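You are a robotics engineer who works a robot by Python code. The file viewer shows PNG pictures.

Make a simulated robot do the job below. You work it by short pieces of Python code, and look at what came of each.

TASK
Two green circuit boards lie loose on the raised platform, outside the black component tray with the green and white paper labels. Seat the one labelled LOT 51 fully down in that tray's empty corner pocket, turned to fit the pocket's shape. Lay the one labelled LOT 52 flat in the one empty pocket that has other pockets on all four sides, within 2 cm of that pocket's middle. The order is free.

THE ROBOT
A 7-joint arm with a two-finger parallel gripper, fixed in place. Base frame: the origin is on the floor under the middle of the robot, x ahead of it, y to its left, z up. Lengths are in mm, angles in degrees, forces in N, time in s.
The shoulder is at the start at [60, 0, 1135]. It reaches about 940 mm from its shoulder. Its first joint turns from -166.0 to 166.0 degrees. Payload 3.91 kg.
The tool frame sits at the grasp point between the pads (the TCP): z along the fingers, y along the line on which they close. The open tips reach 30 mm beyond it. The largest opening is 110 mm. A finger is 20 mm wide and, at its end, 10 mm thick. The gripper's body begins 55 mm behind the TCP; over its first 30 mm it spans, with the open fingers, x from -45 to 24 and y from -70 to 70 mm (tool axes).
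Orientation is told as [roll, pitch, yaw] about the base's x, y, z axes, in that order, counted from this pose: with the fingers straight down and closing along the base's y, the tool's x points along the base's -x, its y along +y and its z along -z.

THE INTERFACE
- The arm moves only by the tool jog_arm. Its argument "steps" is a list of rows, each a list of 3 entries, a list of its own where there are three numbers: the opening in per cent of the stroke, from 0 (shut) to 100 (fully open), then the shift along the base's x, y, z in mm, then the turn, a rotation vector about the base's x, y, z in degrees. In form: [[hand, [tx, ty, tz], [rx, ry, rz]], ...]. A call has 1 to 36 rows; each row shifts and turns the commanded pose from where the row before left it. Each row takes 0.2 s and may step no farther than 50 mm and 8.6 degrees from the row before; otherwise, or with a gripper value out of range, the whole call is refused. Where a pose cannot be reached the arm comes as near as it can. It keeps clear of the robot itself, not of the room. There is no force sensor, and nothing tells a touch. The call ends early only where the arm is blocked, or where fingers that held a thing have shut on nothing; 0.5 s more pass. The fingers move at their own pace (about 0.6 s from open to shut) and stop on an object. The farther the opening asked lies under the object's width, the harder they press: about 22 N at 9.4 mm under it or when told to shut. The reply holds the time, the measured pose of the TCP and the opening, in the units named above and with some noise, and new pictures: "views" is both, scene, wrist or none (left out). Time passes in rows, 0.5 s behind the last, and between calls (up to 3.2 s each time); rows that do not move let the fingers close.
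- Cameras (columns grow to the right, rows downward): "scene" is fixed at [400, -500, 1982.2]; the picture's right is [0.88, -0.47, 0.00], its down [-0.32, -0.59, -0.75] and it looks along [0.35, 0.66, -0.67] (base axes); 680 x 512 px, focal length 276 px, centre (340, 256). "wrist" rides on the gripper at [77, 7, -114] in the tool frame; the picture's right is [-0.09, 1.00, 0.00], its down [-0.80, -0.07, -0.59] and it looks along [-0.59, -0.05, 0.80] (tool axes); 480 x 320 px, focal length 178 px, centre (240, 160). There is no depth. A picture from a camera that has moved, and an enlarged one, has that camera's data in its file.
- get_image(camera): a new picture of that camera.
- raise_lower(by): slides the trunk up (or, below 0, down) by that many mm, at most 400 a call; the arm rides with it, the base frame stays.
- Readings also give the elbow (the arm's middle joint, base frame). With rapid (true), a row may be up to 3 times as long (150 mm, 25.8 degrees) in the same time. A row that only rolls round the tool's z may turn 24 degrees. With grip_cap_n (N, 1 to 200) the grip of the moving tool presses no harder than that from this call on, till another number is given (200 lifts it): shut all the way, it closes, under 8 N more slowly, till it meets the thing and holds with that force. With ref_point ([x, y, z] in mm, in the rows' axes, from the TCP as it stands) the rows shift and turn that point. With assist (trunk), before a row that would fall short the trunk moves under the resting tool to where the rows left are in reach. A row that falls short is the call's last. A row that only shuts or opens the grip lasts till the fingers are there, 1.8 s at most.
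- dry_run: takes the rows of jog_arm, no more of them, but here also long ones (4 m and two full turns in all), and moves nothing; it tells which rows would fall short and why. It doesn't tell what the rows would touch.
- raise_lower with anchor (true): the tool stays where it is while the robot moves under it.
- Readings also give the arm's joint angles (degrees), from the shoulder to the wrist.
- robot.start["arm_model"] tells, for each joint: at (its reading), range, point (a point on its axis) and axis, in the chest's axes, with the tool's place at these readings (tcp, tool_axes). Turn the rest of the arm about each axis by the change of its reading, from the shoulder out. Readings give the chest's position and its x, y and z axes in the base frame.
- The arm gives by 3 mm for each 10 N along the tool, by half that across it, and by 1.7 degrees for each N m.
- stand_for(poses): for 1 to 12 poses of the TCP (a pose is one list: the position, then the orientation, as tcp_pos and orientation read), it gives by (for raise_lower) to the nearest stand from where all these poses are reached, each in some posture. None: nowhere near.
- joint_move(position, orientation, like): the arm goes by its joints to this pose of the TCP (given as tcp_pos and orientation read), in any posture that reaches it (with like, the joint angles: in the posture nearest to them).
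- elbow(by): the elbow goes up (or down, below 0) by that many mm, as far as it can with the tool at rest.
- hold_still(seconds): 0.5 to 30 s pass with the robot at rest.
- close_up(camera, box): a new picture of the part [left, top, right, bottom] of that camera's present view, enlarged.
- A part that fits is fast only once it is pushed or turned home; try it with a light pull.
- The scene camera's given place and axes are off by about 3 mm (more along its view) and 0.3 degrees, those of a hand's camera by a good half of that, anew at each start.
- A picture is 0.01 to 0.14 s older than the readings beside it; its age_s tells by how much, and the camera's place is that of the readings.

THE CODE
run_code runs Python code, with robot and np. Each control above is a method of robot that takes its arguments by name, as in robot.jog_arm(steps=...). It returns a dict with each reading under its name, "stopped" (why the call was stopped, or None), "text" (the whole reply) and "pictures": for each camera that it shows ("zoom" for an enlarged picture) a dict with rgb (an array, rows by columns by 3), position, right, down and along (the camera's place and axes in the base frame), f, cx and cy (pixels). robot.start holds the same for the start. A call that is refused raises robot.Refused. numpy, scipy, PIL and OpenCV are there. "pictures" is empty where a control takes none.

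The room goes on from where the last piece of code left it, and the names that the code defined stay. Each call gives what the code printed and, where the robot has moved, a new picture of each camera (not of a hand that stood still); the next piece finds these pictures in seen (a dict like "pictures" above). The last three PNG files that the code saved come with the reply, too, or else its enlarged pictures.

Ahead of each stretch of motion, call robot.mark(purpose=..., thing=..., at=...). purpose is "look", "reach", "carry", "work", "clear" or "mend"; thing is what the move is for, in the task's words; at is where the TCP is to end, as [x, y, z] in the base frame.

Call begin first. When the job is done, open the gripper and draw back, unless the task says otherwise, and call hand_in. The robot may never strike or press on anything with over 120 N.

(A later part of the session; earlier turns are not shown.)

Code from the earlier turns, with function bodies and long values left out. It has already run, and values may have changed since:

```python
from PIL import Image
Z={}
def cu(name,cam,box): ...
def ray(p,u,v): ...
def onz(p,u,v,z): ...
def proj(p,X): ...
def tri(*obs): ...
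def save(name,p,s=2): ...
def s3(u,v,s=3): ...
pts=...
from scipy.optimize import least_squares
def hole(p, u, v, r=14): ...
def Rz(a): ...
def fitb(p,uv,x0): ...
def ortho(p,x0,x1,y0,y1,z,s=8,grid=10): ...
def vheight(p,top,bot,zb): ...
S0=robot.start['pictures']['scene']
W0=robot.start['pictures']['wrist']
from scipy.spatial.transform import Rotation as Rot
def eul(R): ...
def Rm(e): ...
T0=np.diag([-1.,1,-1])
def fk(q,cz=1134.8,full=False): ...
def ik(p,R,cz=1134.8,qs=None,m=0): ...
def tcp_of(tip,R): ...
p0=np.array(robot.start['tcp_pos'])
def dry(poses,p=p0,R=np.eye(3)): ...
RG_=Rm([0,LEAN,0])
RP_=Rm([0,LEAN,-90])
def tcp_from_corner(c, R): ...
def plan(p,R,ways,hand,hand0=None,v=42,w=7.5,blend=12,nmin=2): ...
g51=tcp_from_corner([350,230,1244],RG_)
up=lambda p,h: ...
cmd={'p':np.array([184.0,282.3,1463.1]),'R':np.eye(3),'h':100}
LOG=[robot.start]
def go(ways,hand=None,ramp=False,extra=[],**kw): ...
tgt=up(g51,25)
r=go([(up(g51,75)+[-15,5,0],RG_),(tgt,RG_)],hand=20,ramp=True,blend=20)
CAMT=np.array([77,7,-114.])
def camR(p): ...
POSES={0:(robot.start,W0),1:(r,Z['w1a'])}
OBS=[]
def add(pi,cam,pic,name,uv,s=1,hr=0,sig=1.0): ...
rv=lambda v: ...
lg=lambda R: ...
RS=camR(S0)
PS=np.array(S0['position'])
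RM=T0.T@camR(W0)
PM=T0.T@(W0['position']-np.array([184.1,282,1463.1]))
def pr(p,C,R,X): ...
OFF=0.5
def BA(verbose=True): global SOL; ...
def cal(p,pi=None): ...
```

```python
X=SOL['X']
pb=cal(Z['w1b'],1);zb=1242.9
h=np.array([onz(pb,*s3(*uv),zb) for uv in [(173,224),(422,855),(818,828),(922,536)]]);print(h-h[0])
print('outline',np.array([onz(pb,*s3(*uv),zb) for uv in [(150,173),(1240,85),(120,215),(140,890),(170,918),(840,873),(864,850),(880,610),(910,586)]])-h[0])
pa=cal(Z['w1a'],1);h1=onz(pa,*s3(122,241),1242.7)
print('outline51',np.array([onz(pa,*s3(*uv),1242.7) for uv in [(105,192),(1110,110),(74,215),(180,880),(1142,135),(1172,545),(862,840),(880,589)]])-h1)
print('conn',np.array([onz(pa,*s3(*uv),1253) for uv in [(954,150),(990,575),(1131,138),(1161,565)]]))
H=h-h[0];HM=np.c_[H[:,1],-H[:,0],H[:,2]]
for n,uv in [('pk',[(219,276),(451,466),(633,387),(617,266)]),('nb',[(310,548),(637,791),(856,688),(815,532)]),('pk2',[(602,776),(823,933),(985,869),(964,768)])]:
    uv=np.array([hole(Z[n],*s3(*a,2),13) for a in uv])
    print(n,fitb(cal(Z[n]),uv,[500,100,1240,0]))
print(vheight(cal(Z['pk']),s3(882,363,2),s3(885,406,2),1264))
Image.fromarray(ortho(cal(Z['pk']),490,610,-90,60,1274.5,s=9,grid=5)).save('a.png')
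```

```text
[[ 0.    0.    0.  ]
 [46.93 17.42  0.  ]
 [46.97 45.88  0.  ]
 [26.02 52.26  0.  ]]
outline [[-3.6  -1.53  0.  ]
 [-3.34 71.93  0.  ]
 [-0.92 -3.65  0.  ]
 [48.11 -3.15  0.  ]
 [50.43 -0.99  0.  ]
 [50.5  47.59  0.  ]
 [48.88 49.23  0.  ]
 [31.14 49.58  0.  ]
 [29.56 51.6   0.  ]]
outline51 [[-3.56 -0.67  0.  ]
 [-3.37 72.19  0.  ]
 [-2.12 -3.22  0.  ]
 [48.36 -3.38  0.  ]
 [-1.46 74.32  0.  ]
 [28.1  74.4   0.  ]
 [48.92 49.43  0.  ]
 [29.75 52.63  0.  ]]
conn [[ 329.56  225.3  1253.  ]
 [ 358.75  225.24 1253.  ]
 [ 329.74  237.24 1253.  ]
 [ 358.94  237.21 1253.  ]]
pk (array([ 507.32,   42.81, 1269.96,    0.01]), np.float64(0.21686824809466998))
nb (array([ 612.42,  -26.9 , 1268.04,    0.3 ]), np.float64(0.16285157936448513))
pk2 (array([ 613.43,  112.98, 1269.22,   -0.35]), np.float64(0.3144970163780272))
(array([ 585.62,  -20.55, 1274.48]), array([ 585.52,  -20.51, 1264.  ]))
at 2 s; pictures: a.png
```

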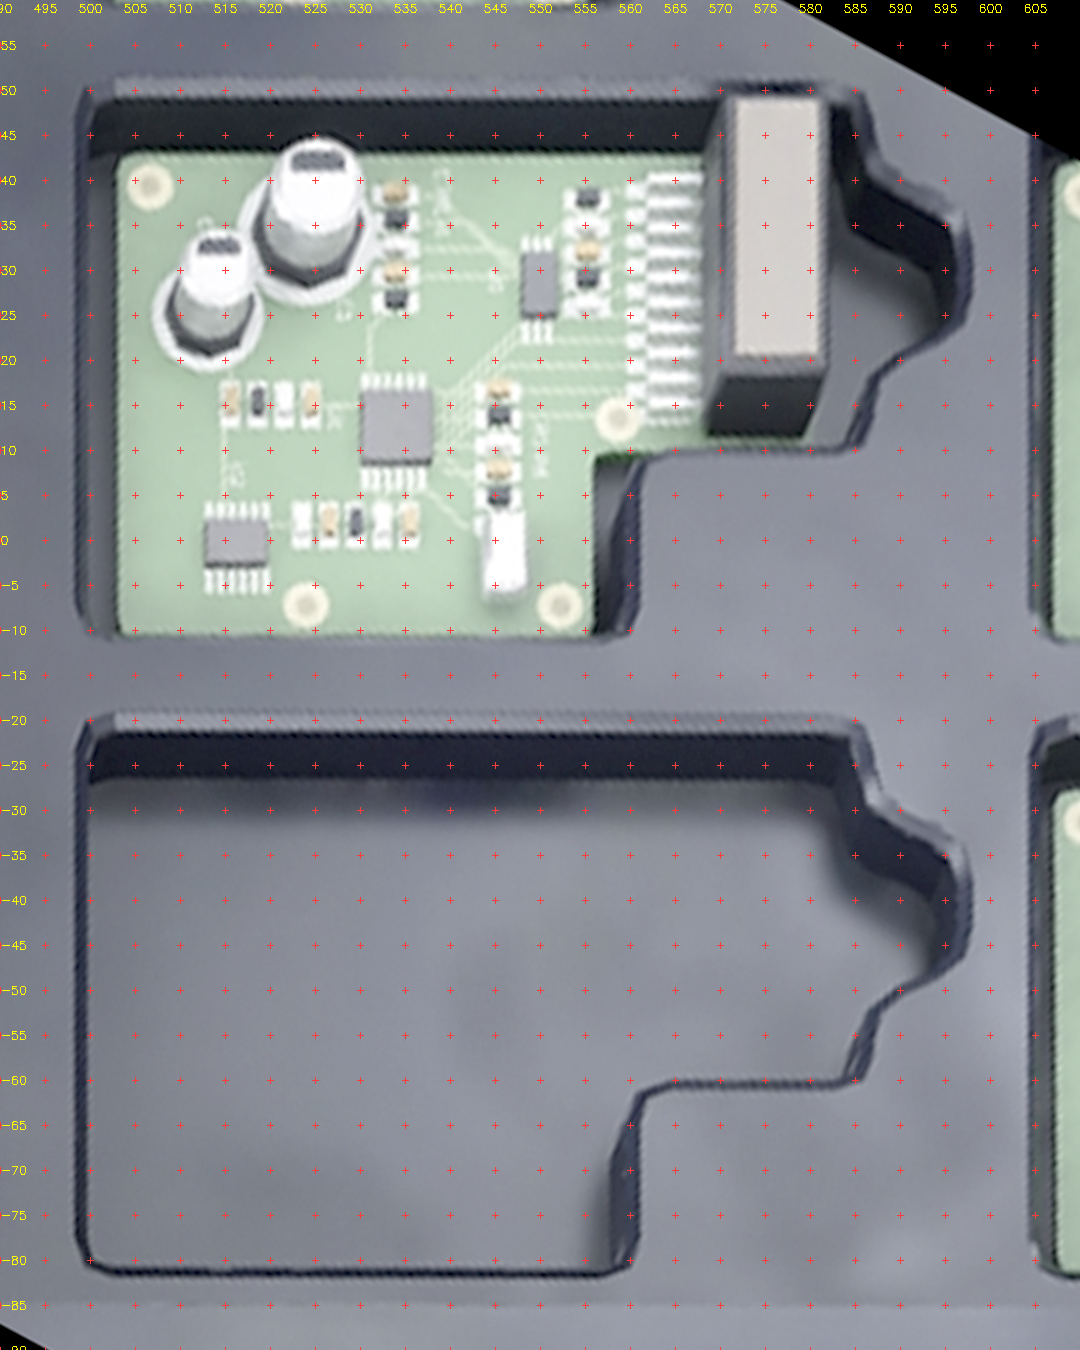

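```python
cmd['p']=np.array([353.0,228.9,1300.5])
g51=tcp_from_corner([348.4,231.2,1247.4],RG_)
robot.mark(purpose='reach',thing='circuit board LOT 51',at=g51.tolist())
r=go([(g51,RG_)],v=12)
cu('w2a','wrist',[160,104,280,184]);cu('w2b','wrist',[284,96,404,176]);cu('s2','scene',[208,280,256,320])
save('a',Z['w2a'],3);save('b',Z['w2b'],3);save('c',Z['s2'],2)
```

```text
4 rows; cmd [ 350.92  231.2  1278.92] [ 0. 23.  0.]
t: 3.2
tcp_pos: [351.8, 232.6, 1279.7]
orientation: [0.0, 23.0, 0.1]
width: 21.6
joint angles: [-37.7, 7.7, -6.4, 94.9, 12.6, 97.3, 30.6]
elbow: [130.1, 49.0, 1506.1]
joints allow a turn about the tool's z of: [140.0, -200.0]
trunk travel left (down, up): [-580.0, 30.0]
chest position: [1.0, 0.9, 1134.8]
chest axes: [[1.0, 0.0, 0.0], [0.0, 1.0, -0.0002], [0.0, 0.0002, 1.0]]
at 3 s; pictures: scene, wrist, a.png, b.png, c.png
```

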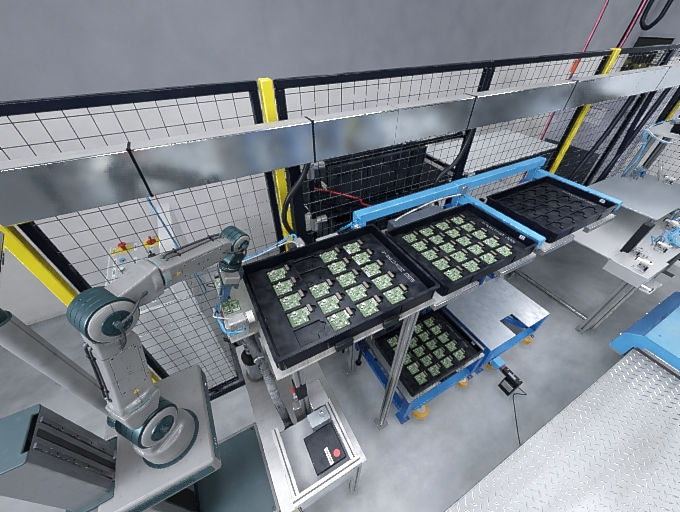

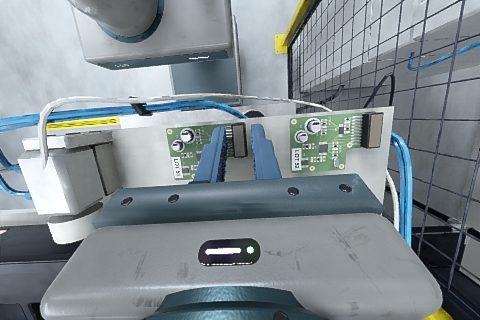

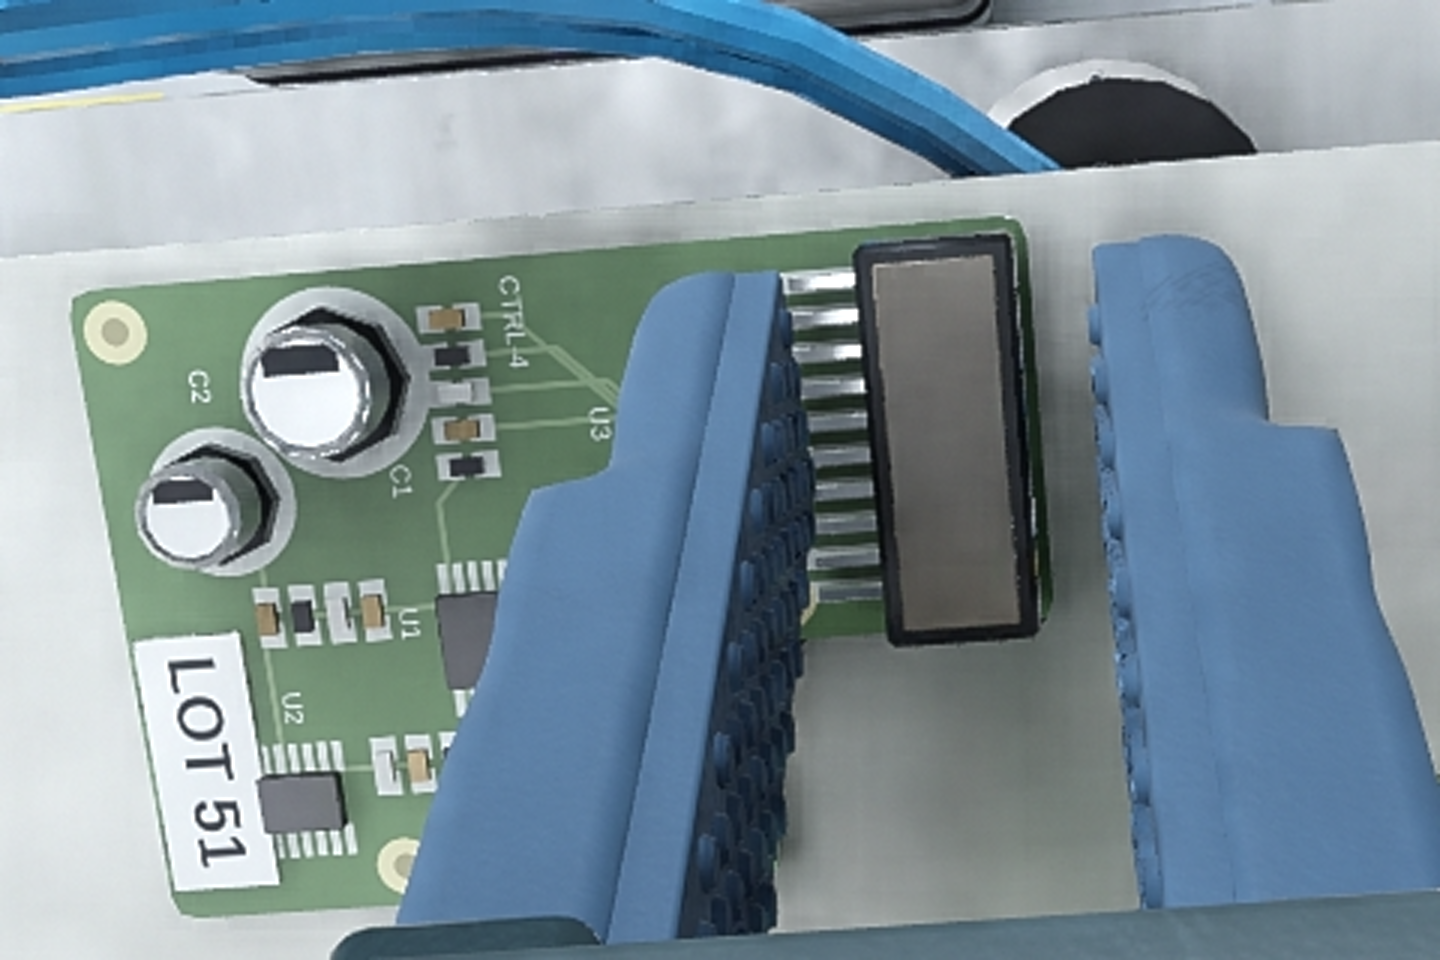

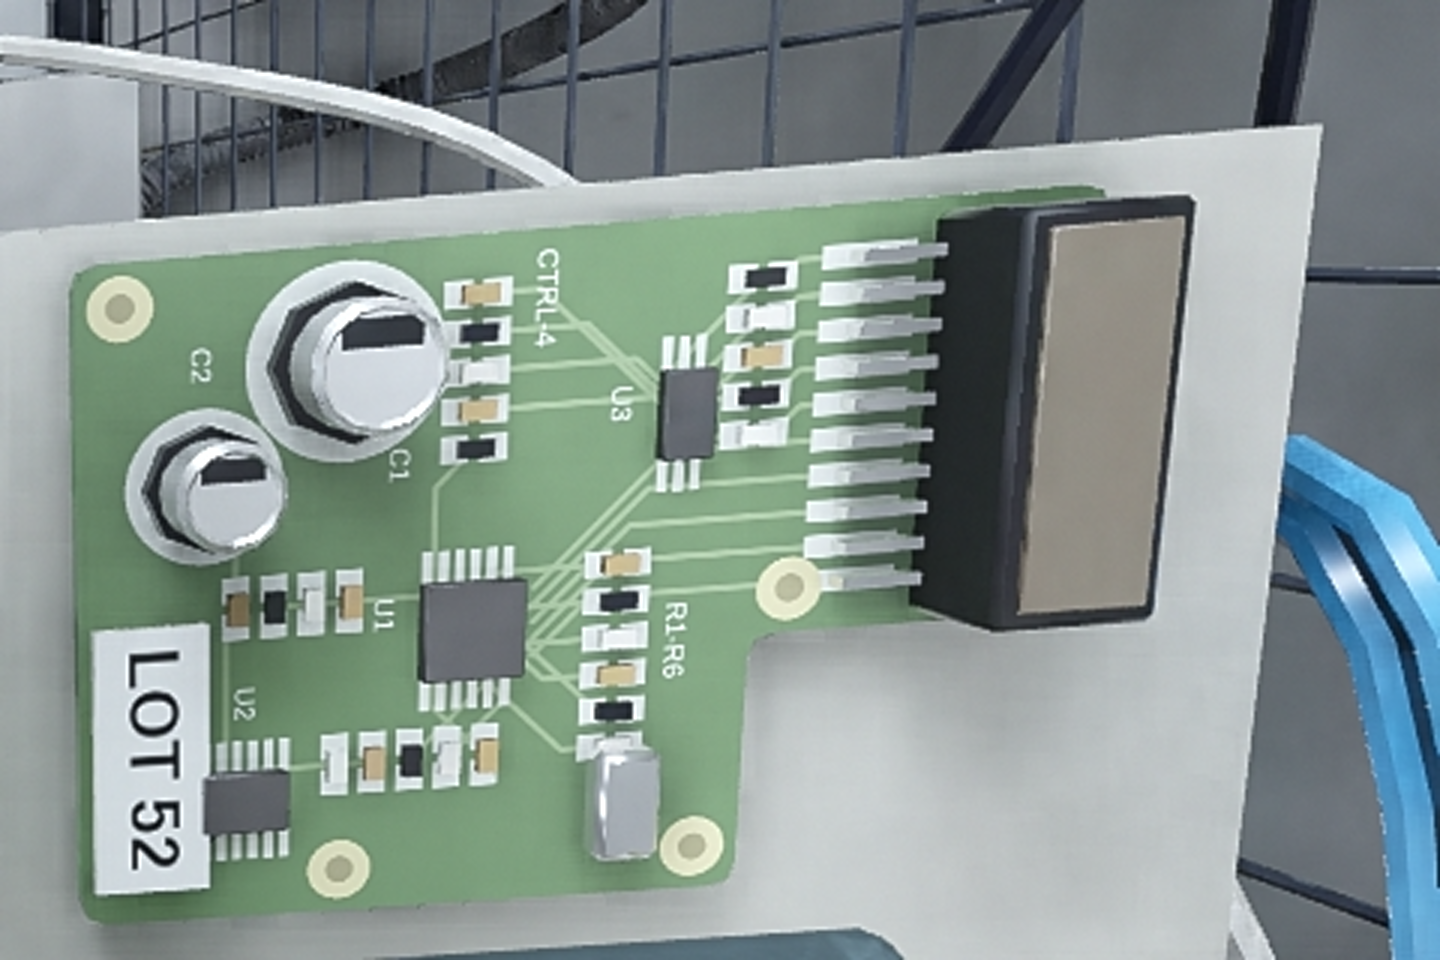

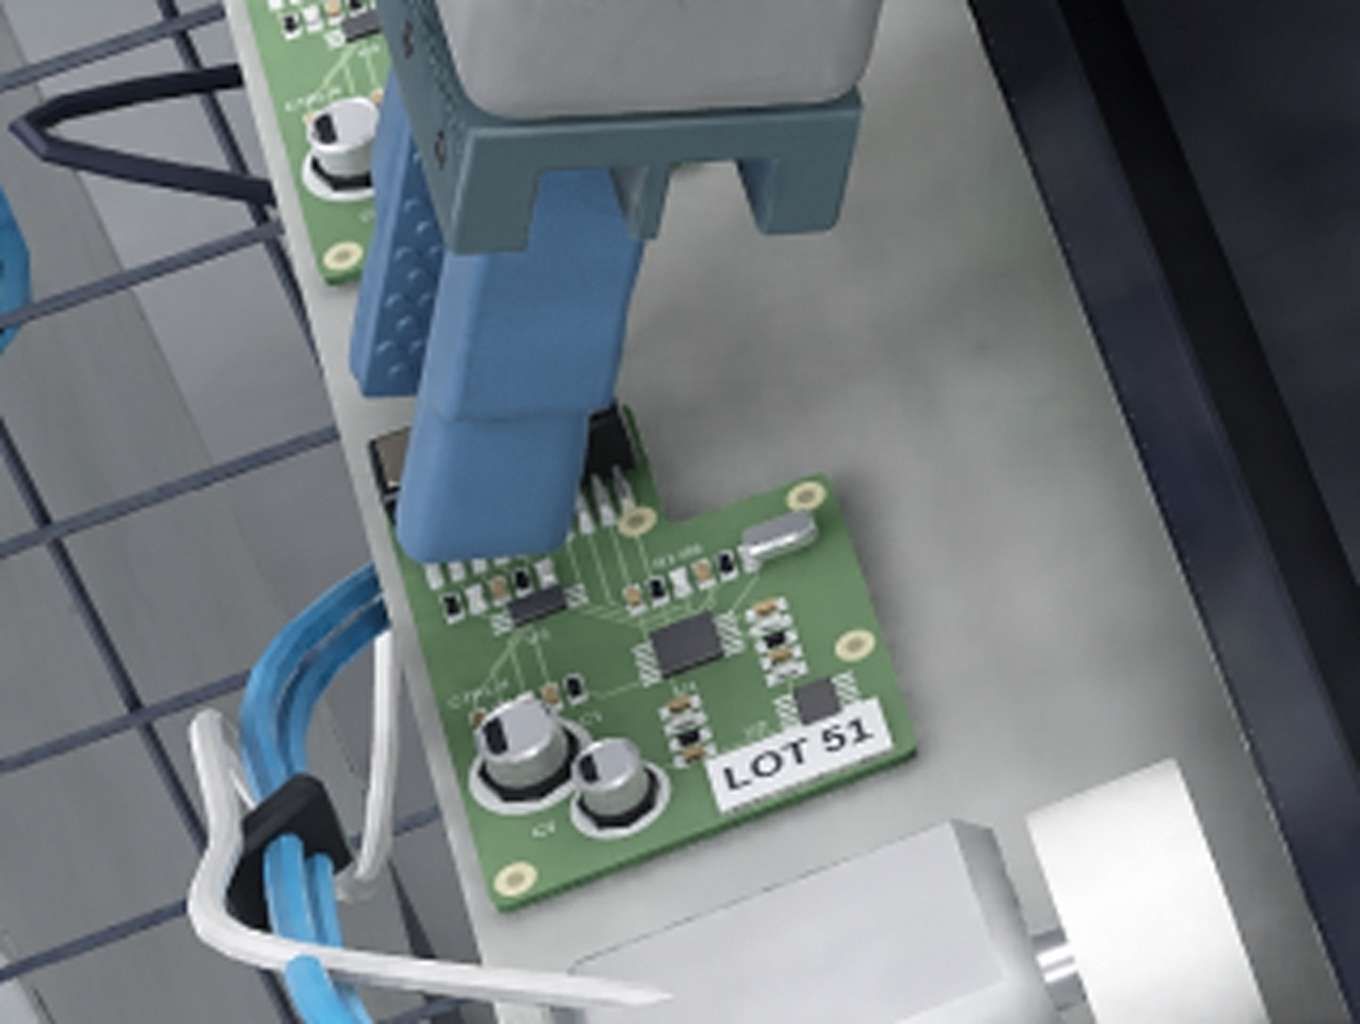

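```python
POSES[2]=(r,Z['w2a'])
for n,uv in [('51h0',(115,332)),('51t0',(992,255)),('51t1',(1018,624)),('51t2',(903,631)),('51t3',(871,263))]: add(2,'w','w2a',n,uv,3,0,0.6)
for n,uv in [('52h0',(119,309)),('52h1',(338,868)),('52h2',(691,846)),('52h3',(787,588)),('52t0',(1185,217)),('52t1',(1146,606)),('52t2',(1018,614)),('52t3',(1049,227))]: add(2,'w','w2b',n,uv,3,0,0.6)
add(2,'w','w2a','F+-',(779,272),3);add(2,'w','w2a','F++',(1093,245),3);add(2,'s','s2','F++',(363,397),2,sig=2)
BA()
p,R=SOL['T'][2];print(p,eul(R@T0),'corner',p+R@[-10,0,30],fk(r['joint angles'])[0])
```

```text
cost 27.711420373801694 n 112
[[ 1.33  1.24  2.04]
 [ 0.22 -0.03 -0.05]
 [ 1.2  -0.52  0.8 ]
 [ 0.   -0.08 -0.11]
 [ 1.14  1.73 -0.11]
 [ 0.1  -0.1   0.23]
 [-0.27  0.81  0.03]]
[[ 0.91 -0.41  0.67 -0.01  0.07 -0.02]
 [-0.45  0.74  0.24 -0.01 -0.1   0.03]
 [-0.52 -0.52 -0.61  0.03  0.02 -0.01]]
[]
51h0 [ 331.64  164.2  1242.67]
51h1 [ 378.64  181.57 1242.67]
51h2 [ 378.75  210.11 1242.69]
51h3 [ 357.73  216.58 1242.6 ]
51t0 [ 330.67  236.24 1253.8 ]
51t1 [ 358.92  236.08 1253.5 ]
51t2 [ 358.75  227.04 1253.87]
51t3 [ 330.58  227.17 1254.05]
52h0 [ 331.77  284.1  1242.94]
52h1 [ 378.74  301.55 1242.88]
52h2 [ 378.78  330.   1243.  ]
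52h3 [ 357.76  336.35 1243.19]
52t0 [ 330.83  356.01 1254.34]
52t1 [ 359.03  356.39 1253.91]
52t2 [ 358.91  347.23 1253.85]
52t3 [ 330.75  347.05 1253.9 ]
[ 351.28  232.08 1279.09] [ 0.03 23.02  0.11] corner [ 348.75  232.09 1247.57] [ 351.22  231.71 1278.55]
at 3 s; pictures: none, as the robot has not moved
```

```python
def grip(h,**kw):
    r=robot.jog_arm(steps=[[h,[0,0,0],[0,0,0]]],**kw);cmd['h']=h;LOG.append(r);print(r['text']);return r
r=grip(0)
cu('w3a','wrist',[160,104,280,184]);cu('s3','scene',[208,280,256,320])
save('a',Z['w3a'],3);save('c',Z['s3'],2)
print('rim',vheight(cal(Z['rim']),s3(565,690,2),s3(607,850,2),1241))
```

```text
t: 3.8
tcp_pos: [351.8, 232.9, 1279.6]
orientation: [0.0, 23.0, 0.1]
width: 11.2
joint angles: [-37.7, 7.7, -6.3, 94.9, 12.6, 97.3, 30.6]
elbow: [133.7, 51.1, 1506.6]
joints allow a turn about the tool's z of: [140.0, -200.0]
trunk travel left (down, up): [-580.0, 30.0]
chest position: [0.9, 0.9, 1134.8]
chest axes: [[1.0, 0.0, 0.0], [0.0, 1.0, -0.0001], [0.0, 0.0001, 1.0]]
rim (array([ 441.01, -106.46, 1292.96]), array([ 440.68, -106.43, 1241.  ]))
at 4 s; pictures: scene, wrist, a.png, c.png
```

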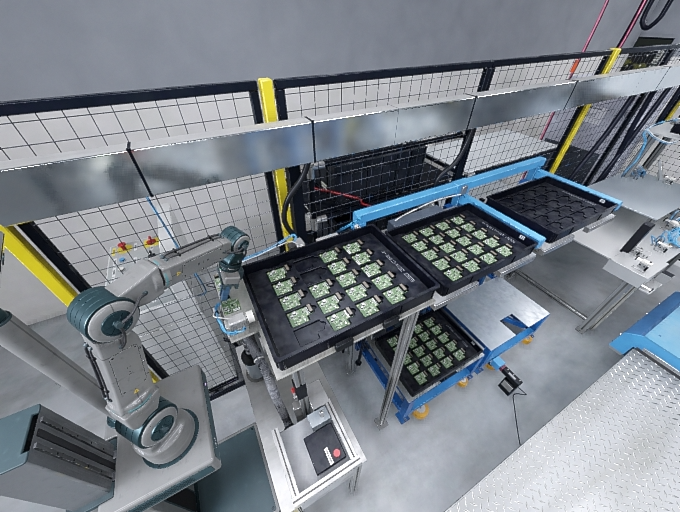

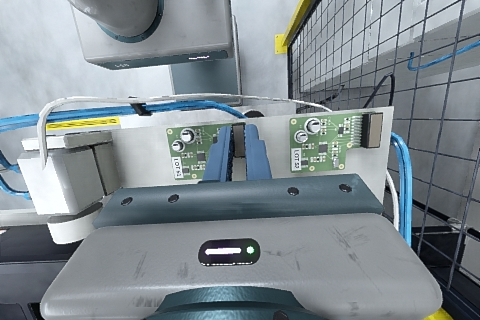

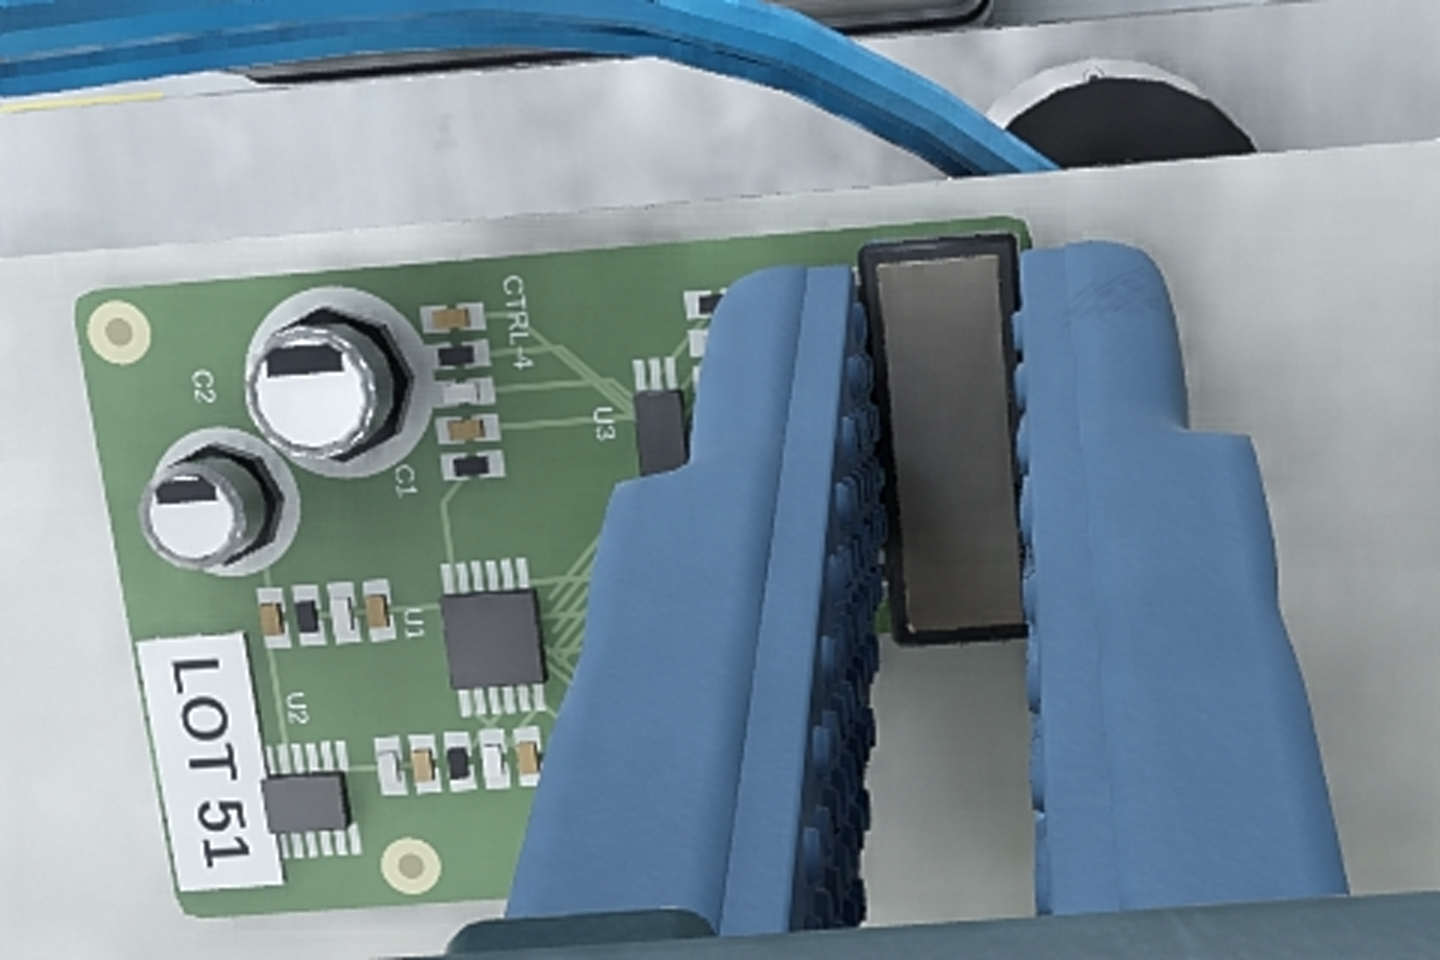

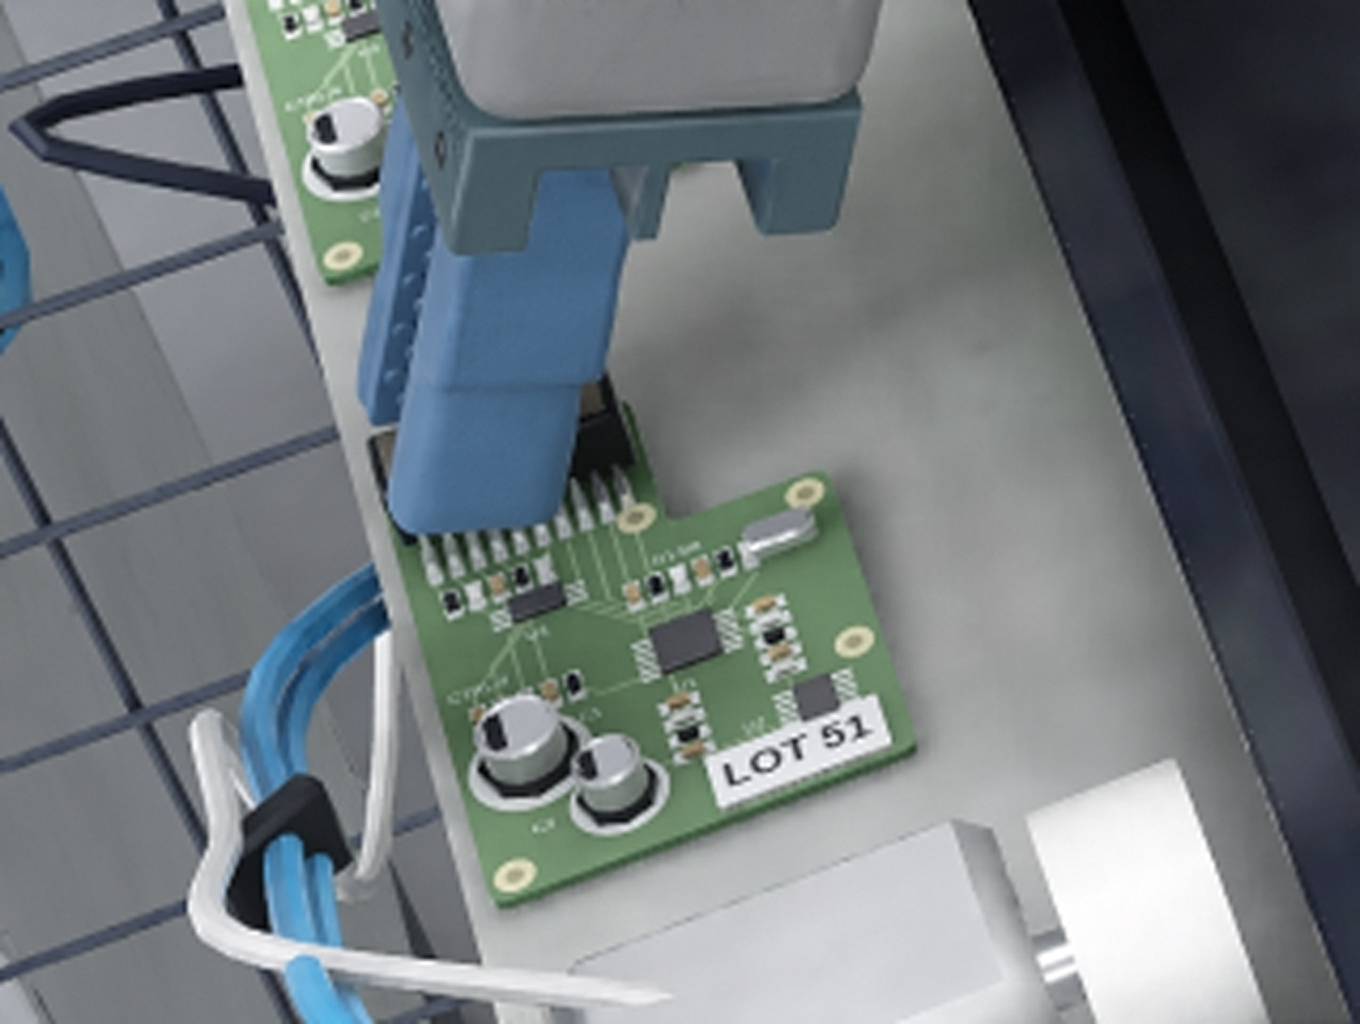

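```python
cmd['p']=np.array([351.2,231.7,1279.0]);g51=cmd['p'].copy()
d51=np.array([574.0,-47.1,1305.4])
ways=[(up(g51,45),RG_),(up(g51,90)+[10,-10,0],Rz(-6)@RG_),(up(d51,60)+[-14,20,0],RP_),(up(d51,22),RP_)]
rows,Q=plan(cmd['p'],cmd['R'],ways,0,v=36,blend=12);print(Q.round(0))
dr=robot.dry_run(steps=rows)['text'];print(dr)
if 'every row' in dr:
    robot.mark(purpose='carry',thing='circuit board LOT 51',at=d51.tolist())
    r=go(ways,v=36,blend=12)
    cu('w4a','wrist',[160,104,280,184]);cu('w4b','wrist',[160,40,370,180]);cu('s4','scene',[282,298,346,350])
    save('a',Z['w4a'],3);save('b',Z['w4b'],3);save('c',Z['s4'],2)
```

```text
[[ 351.  232. 1279.    0.    0.    0.]
 [ 351.  232. 1289.   -0.   -0.   -0.]
 [ 352.  231. 1316.   -0.   -0.   -0.]
 [ 357.  226. 1348.   -0.   -0.   -3.]
 [ 367.  214. 1368.    0.   -0.   -9.]
 [ 384.  194. 1369.    0.   -0.  -15.]
 [ 400.  173. 1368.    0.   -0.  -22.]
 [ 417.  152. 1368.    0.   -0.  -29.]
 [ 433.  131. 1368.    0.    0.  -36.]
 [ 450.  111. 1367.    0.    0.  -43.]
 [ 466.   90. 1367.    0.    0.  -50.]
 [ 483.   69. 1367.    0.    0.  -57.]
 [ 500.   49. 1366.    0.    0.  -64.]
 [ 516.   28. 1366.    0.    0.  -71.]
 [ 533.    7. 1366.    0.    0.  -78.]
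 [ 549.  -14. 1365.    0.    0.  -85.]
 [ 563.  -32. 1355.    0.    0.  -90.]
 [ 571.  -43. 1334.    0.    0.  -90.]
 [ 574.  -47. 1327.    0.    0.  -90.]]
every row is in reach
18 rows; cmd [ 574.   -47.1 1327.4] [ -0.  23. -90.]
t: 7.9
tcp_pos: [573.5, -45.9, 1327.2]
orientation: [0.1, 22.9, -90.1]
width: 0.0
joint angles: [-7.1, 24.8, -33.2, 66.7, 34.7, 100.6, 69.3]
elbow: [247.6, 5.2, 1468.8]
joints allow a turn about the tool's z of: [110.0, -250.0]
trunk travel left (down, up): [-580.0, 30.0]
chest position: [0.9, 0.8, 1134.9]
chest axes: [[1.0, 0.0, 0.0], [0.0, 1.0, -0.0001], [0.0, 0.0001, 1.0]]
stopped in row 18: the held thing left the tool; the commanded pose is now the measured one
at 8 s; pictures: scene, wrist, a.png, b.png, c.png
```

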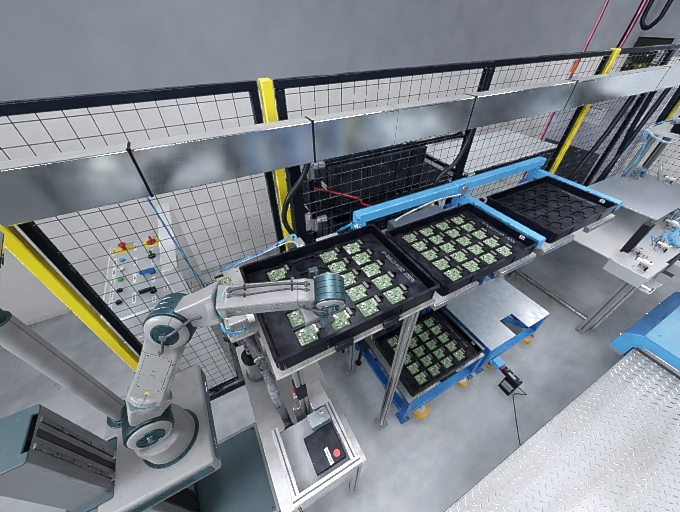

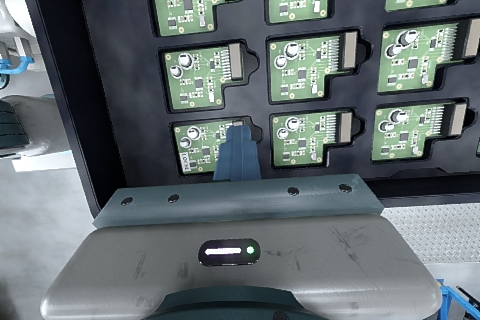

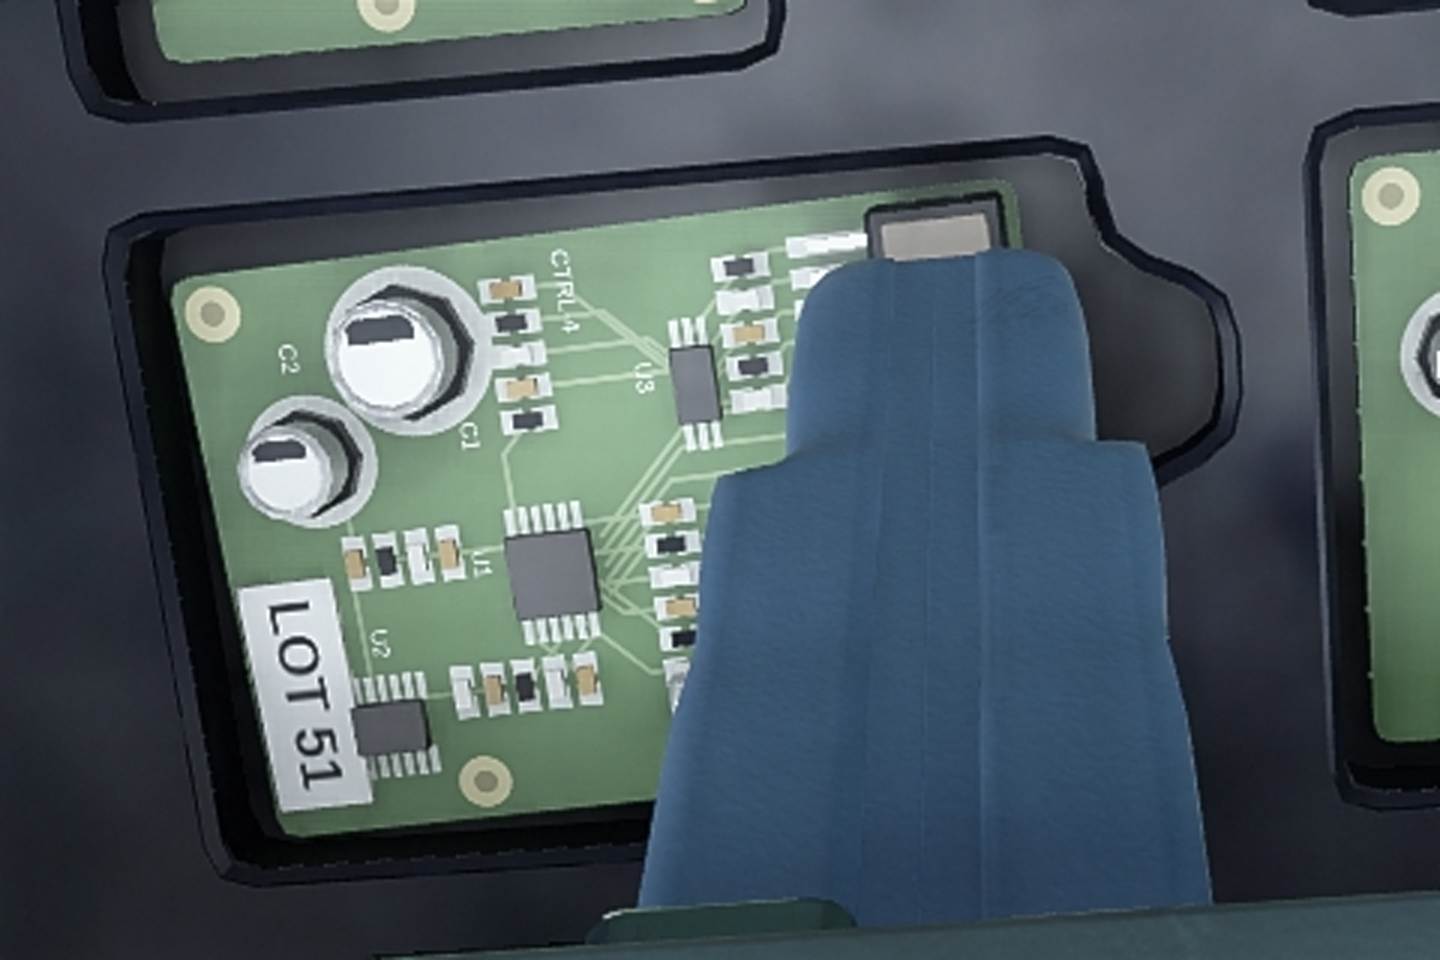

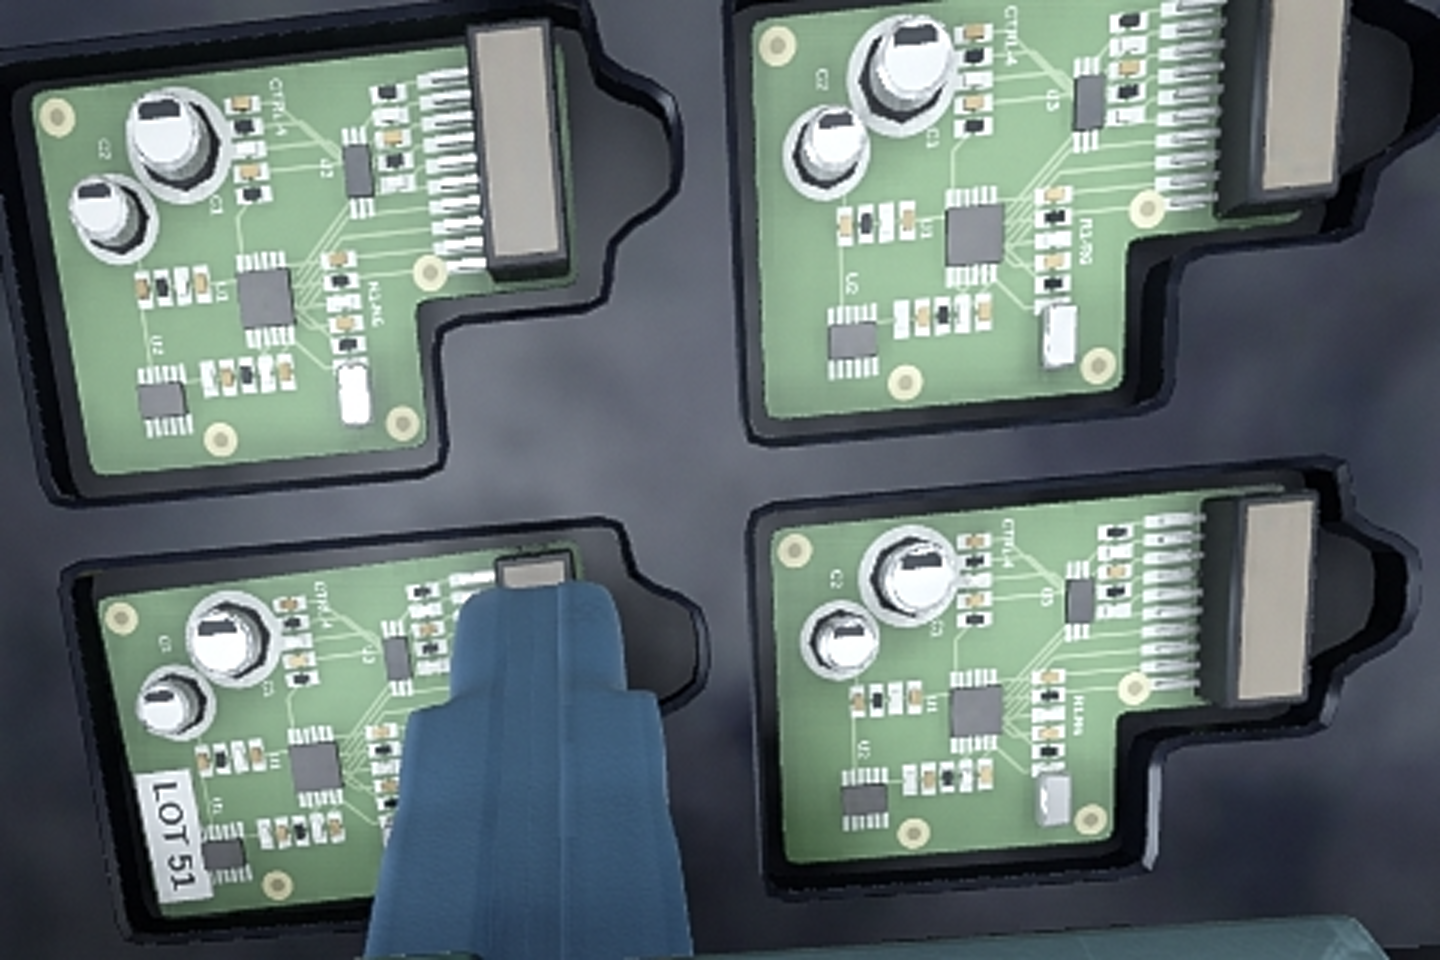

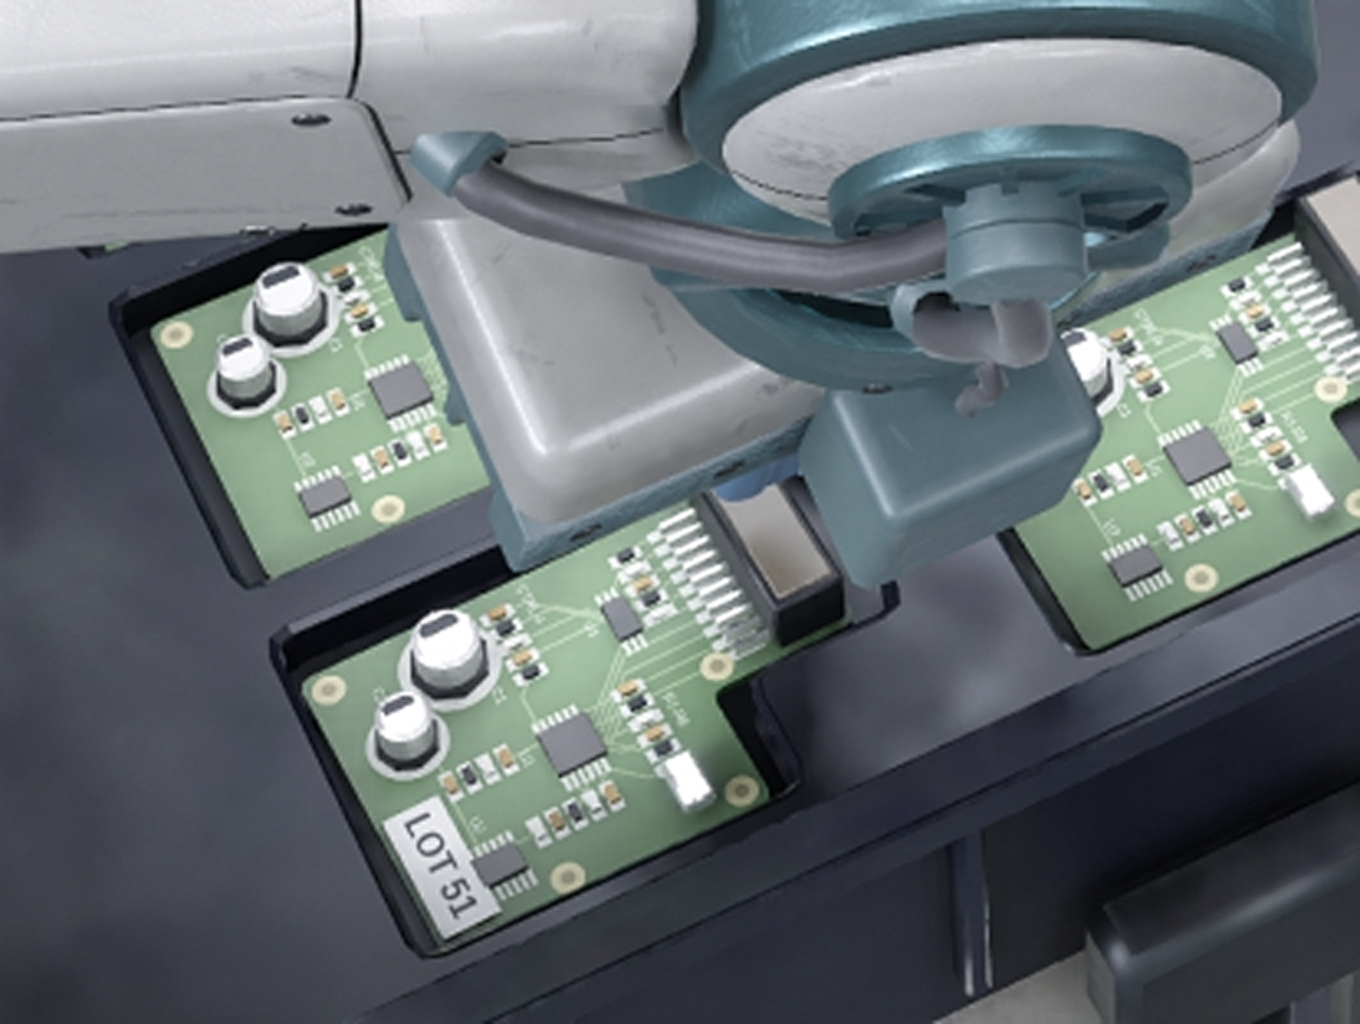

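```python
POSES[4]=(r,Z['w4a'])
for b,pic,uvs,uvw in [('A','pk',[(219,276),(451,466),(633,387),(617,266)],[(57,117),(221,440),(403,424),(430,273)]),('B','nb',[(310,548),(637,791),(856,688),(815,532)],[(794,551),(913,833),(1090,820),(1135,689)])]:
    for i in range(4):
        add(0,'s',pic,f'{b}h{i}',uvs[i],2,13);add(4,'w','w4b',f'{b}h{i}',uvw[i],3,0,0.5)
for i,(a,b) in enumerate(zip([(52,127),(353,347),(565,256),(532,115)],[(777,46),(905,383),(1098,366),(1147,209)])):
    add(0,'s','nb',f'Ch{i}',a,2,13);add(4,'w','w4b',f'Ch{i}',b,3,0,0.5)
add(4,'s','s4','Lh0',(328,690),2,12);add(4,'w','w4a','Lh0',(212,314),3,0,.5)
add(4,'s','s4','Lh1',(567,877),2,12);add(4,'w','w4a','Lh1',(485,781),3,0,.5)
add(4,'s','s4','LU3',(621,618),2);add(4,'w','w4a','LU3',(695,384),3,0,.5)
add(0,'s','pk','AU3',(523,215),2);add(4,'w','w4b','AU3',(358,170),3,0,.5)
BA()
uv=np.array([hole(Z['s4'],*s3(*a,2),12) for a in [(328,690),(567,877),(742,791),(717,666)]])
print(fitb(cal(Z['s4']),uv,[500,0,1260,0]))
print(SOL['T'][4][0])
cu('w4c','wrist',[222,104,294,152]);save('a',Z['w4c'],3)
cu('w4d','wrist',[20,0,260,160]);save('b',Z['w4d'],2)
```

```text
cost 30.521063029908767 n 134
[[-0.17  3.48  1.19]
 [ 0.19 -0.09 -0.08]
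 [ 1.19 -0.8   0.82]
 [ 0.01 -0.1  -0.14]
 [ 1.26  1.96  0.05]
 [ 0.09 -0.12  0.23]
 [-0.25  0.8   0.09]]
[[ 0.92 -0.26  0.6  -0.02  0.09 -0.04]
 [-0.56  0.98  0.28 -0.02 -0.08  0.01]
 [-0.63 -0.29 -0.54  0.03  0.05 -0.02]
 [-0.11 -0.13 -0.08 -0.06 -0.03  0.05]]
[]
51h0 [ 331.46  164.61 1243.02]
51h1 [ 378.33  181.92 1243.07]
51h2 [ 378.47  210.42 1243.06]
51h3 [ 357.5   216.87 1242.94]
51t0 [ 330.51  236.49 1254.09]
51t1 [ 358.69  236.33 1253.82]
51t2 [ 358.52  227.31 1254.19]
51t3 [ 330.41  227.44 1254.35]
52h0 [ 331.61  284.28 1243.19]
52h1 [ 378.5   301.7  1243.16]
52h2 [ 378.56  330.13 1243.25]
52h3 [ 357.58  336.48 1243.4 ]
52t0 [ 330.67  356.13 1254.51]
52t1 [ 358.84  356.51 1254.09]
52t2 [ 358.72  347.34 1254.04]
52t3 [ 330.59  347.17 1254.07]
AU3 [ 551.25   34.73 1268.13]
Ah0 [ 507.67   46.2  1267.13]
Ah1 [ 525.15   -0.81 1267.18]
Ah2 [ 553.66   -0.93 1267.32]
Ah3 [ 560.15   20.06 1267.38]
Bh0 [ 612.52  -25.   1267.36]
Bh1 [ 630.22  -71.81 1267.29]
Bh2 [ 658.65  -71.74 1267.41]
Bh3 [ 665.07  -50.79 1267.55]
Ch0 [ 612.64   45.34 1267.37]
Ch1 [ 629.93   -1.67 1267.28]
Ch2 [ 658.4    -1.78 1267.32]
Ch3 [ 664.92   19.17 1267.42]
LU3 [ 548.8   -36.47 1267.96]
Lh0 [ 504.95  -26.56 1267.28]
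Lh1 [ 524.07  -72.84 1267.39]
(array([ 504.05,  -30.63, 1273.63,    1.95]), np.float64(1.178091496984166))
[ 573.39  -46.03 1327.12]
at 8 s; pictures: a.png, b.png
```

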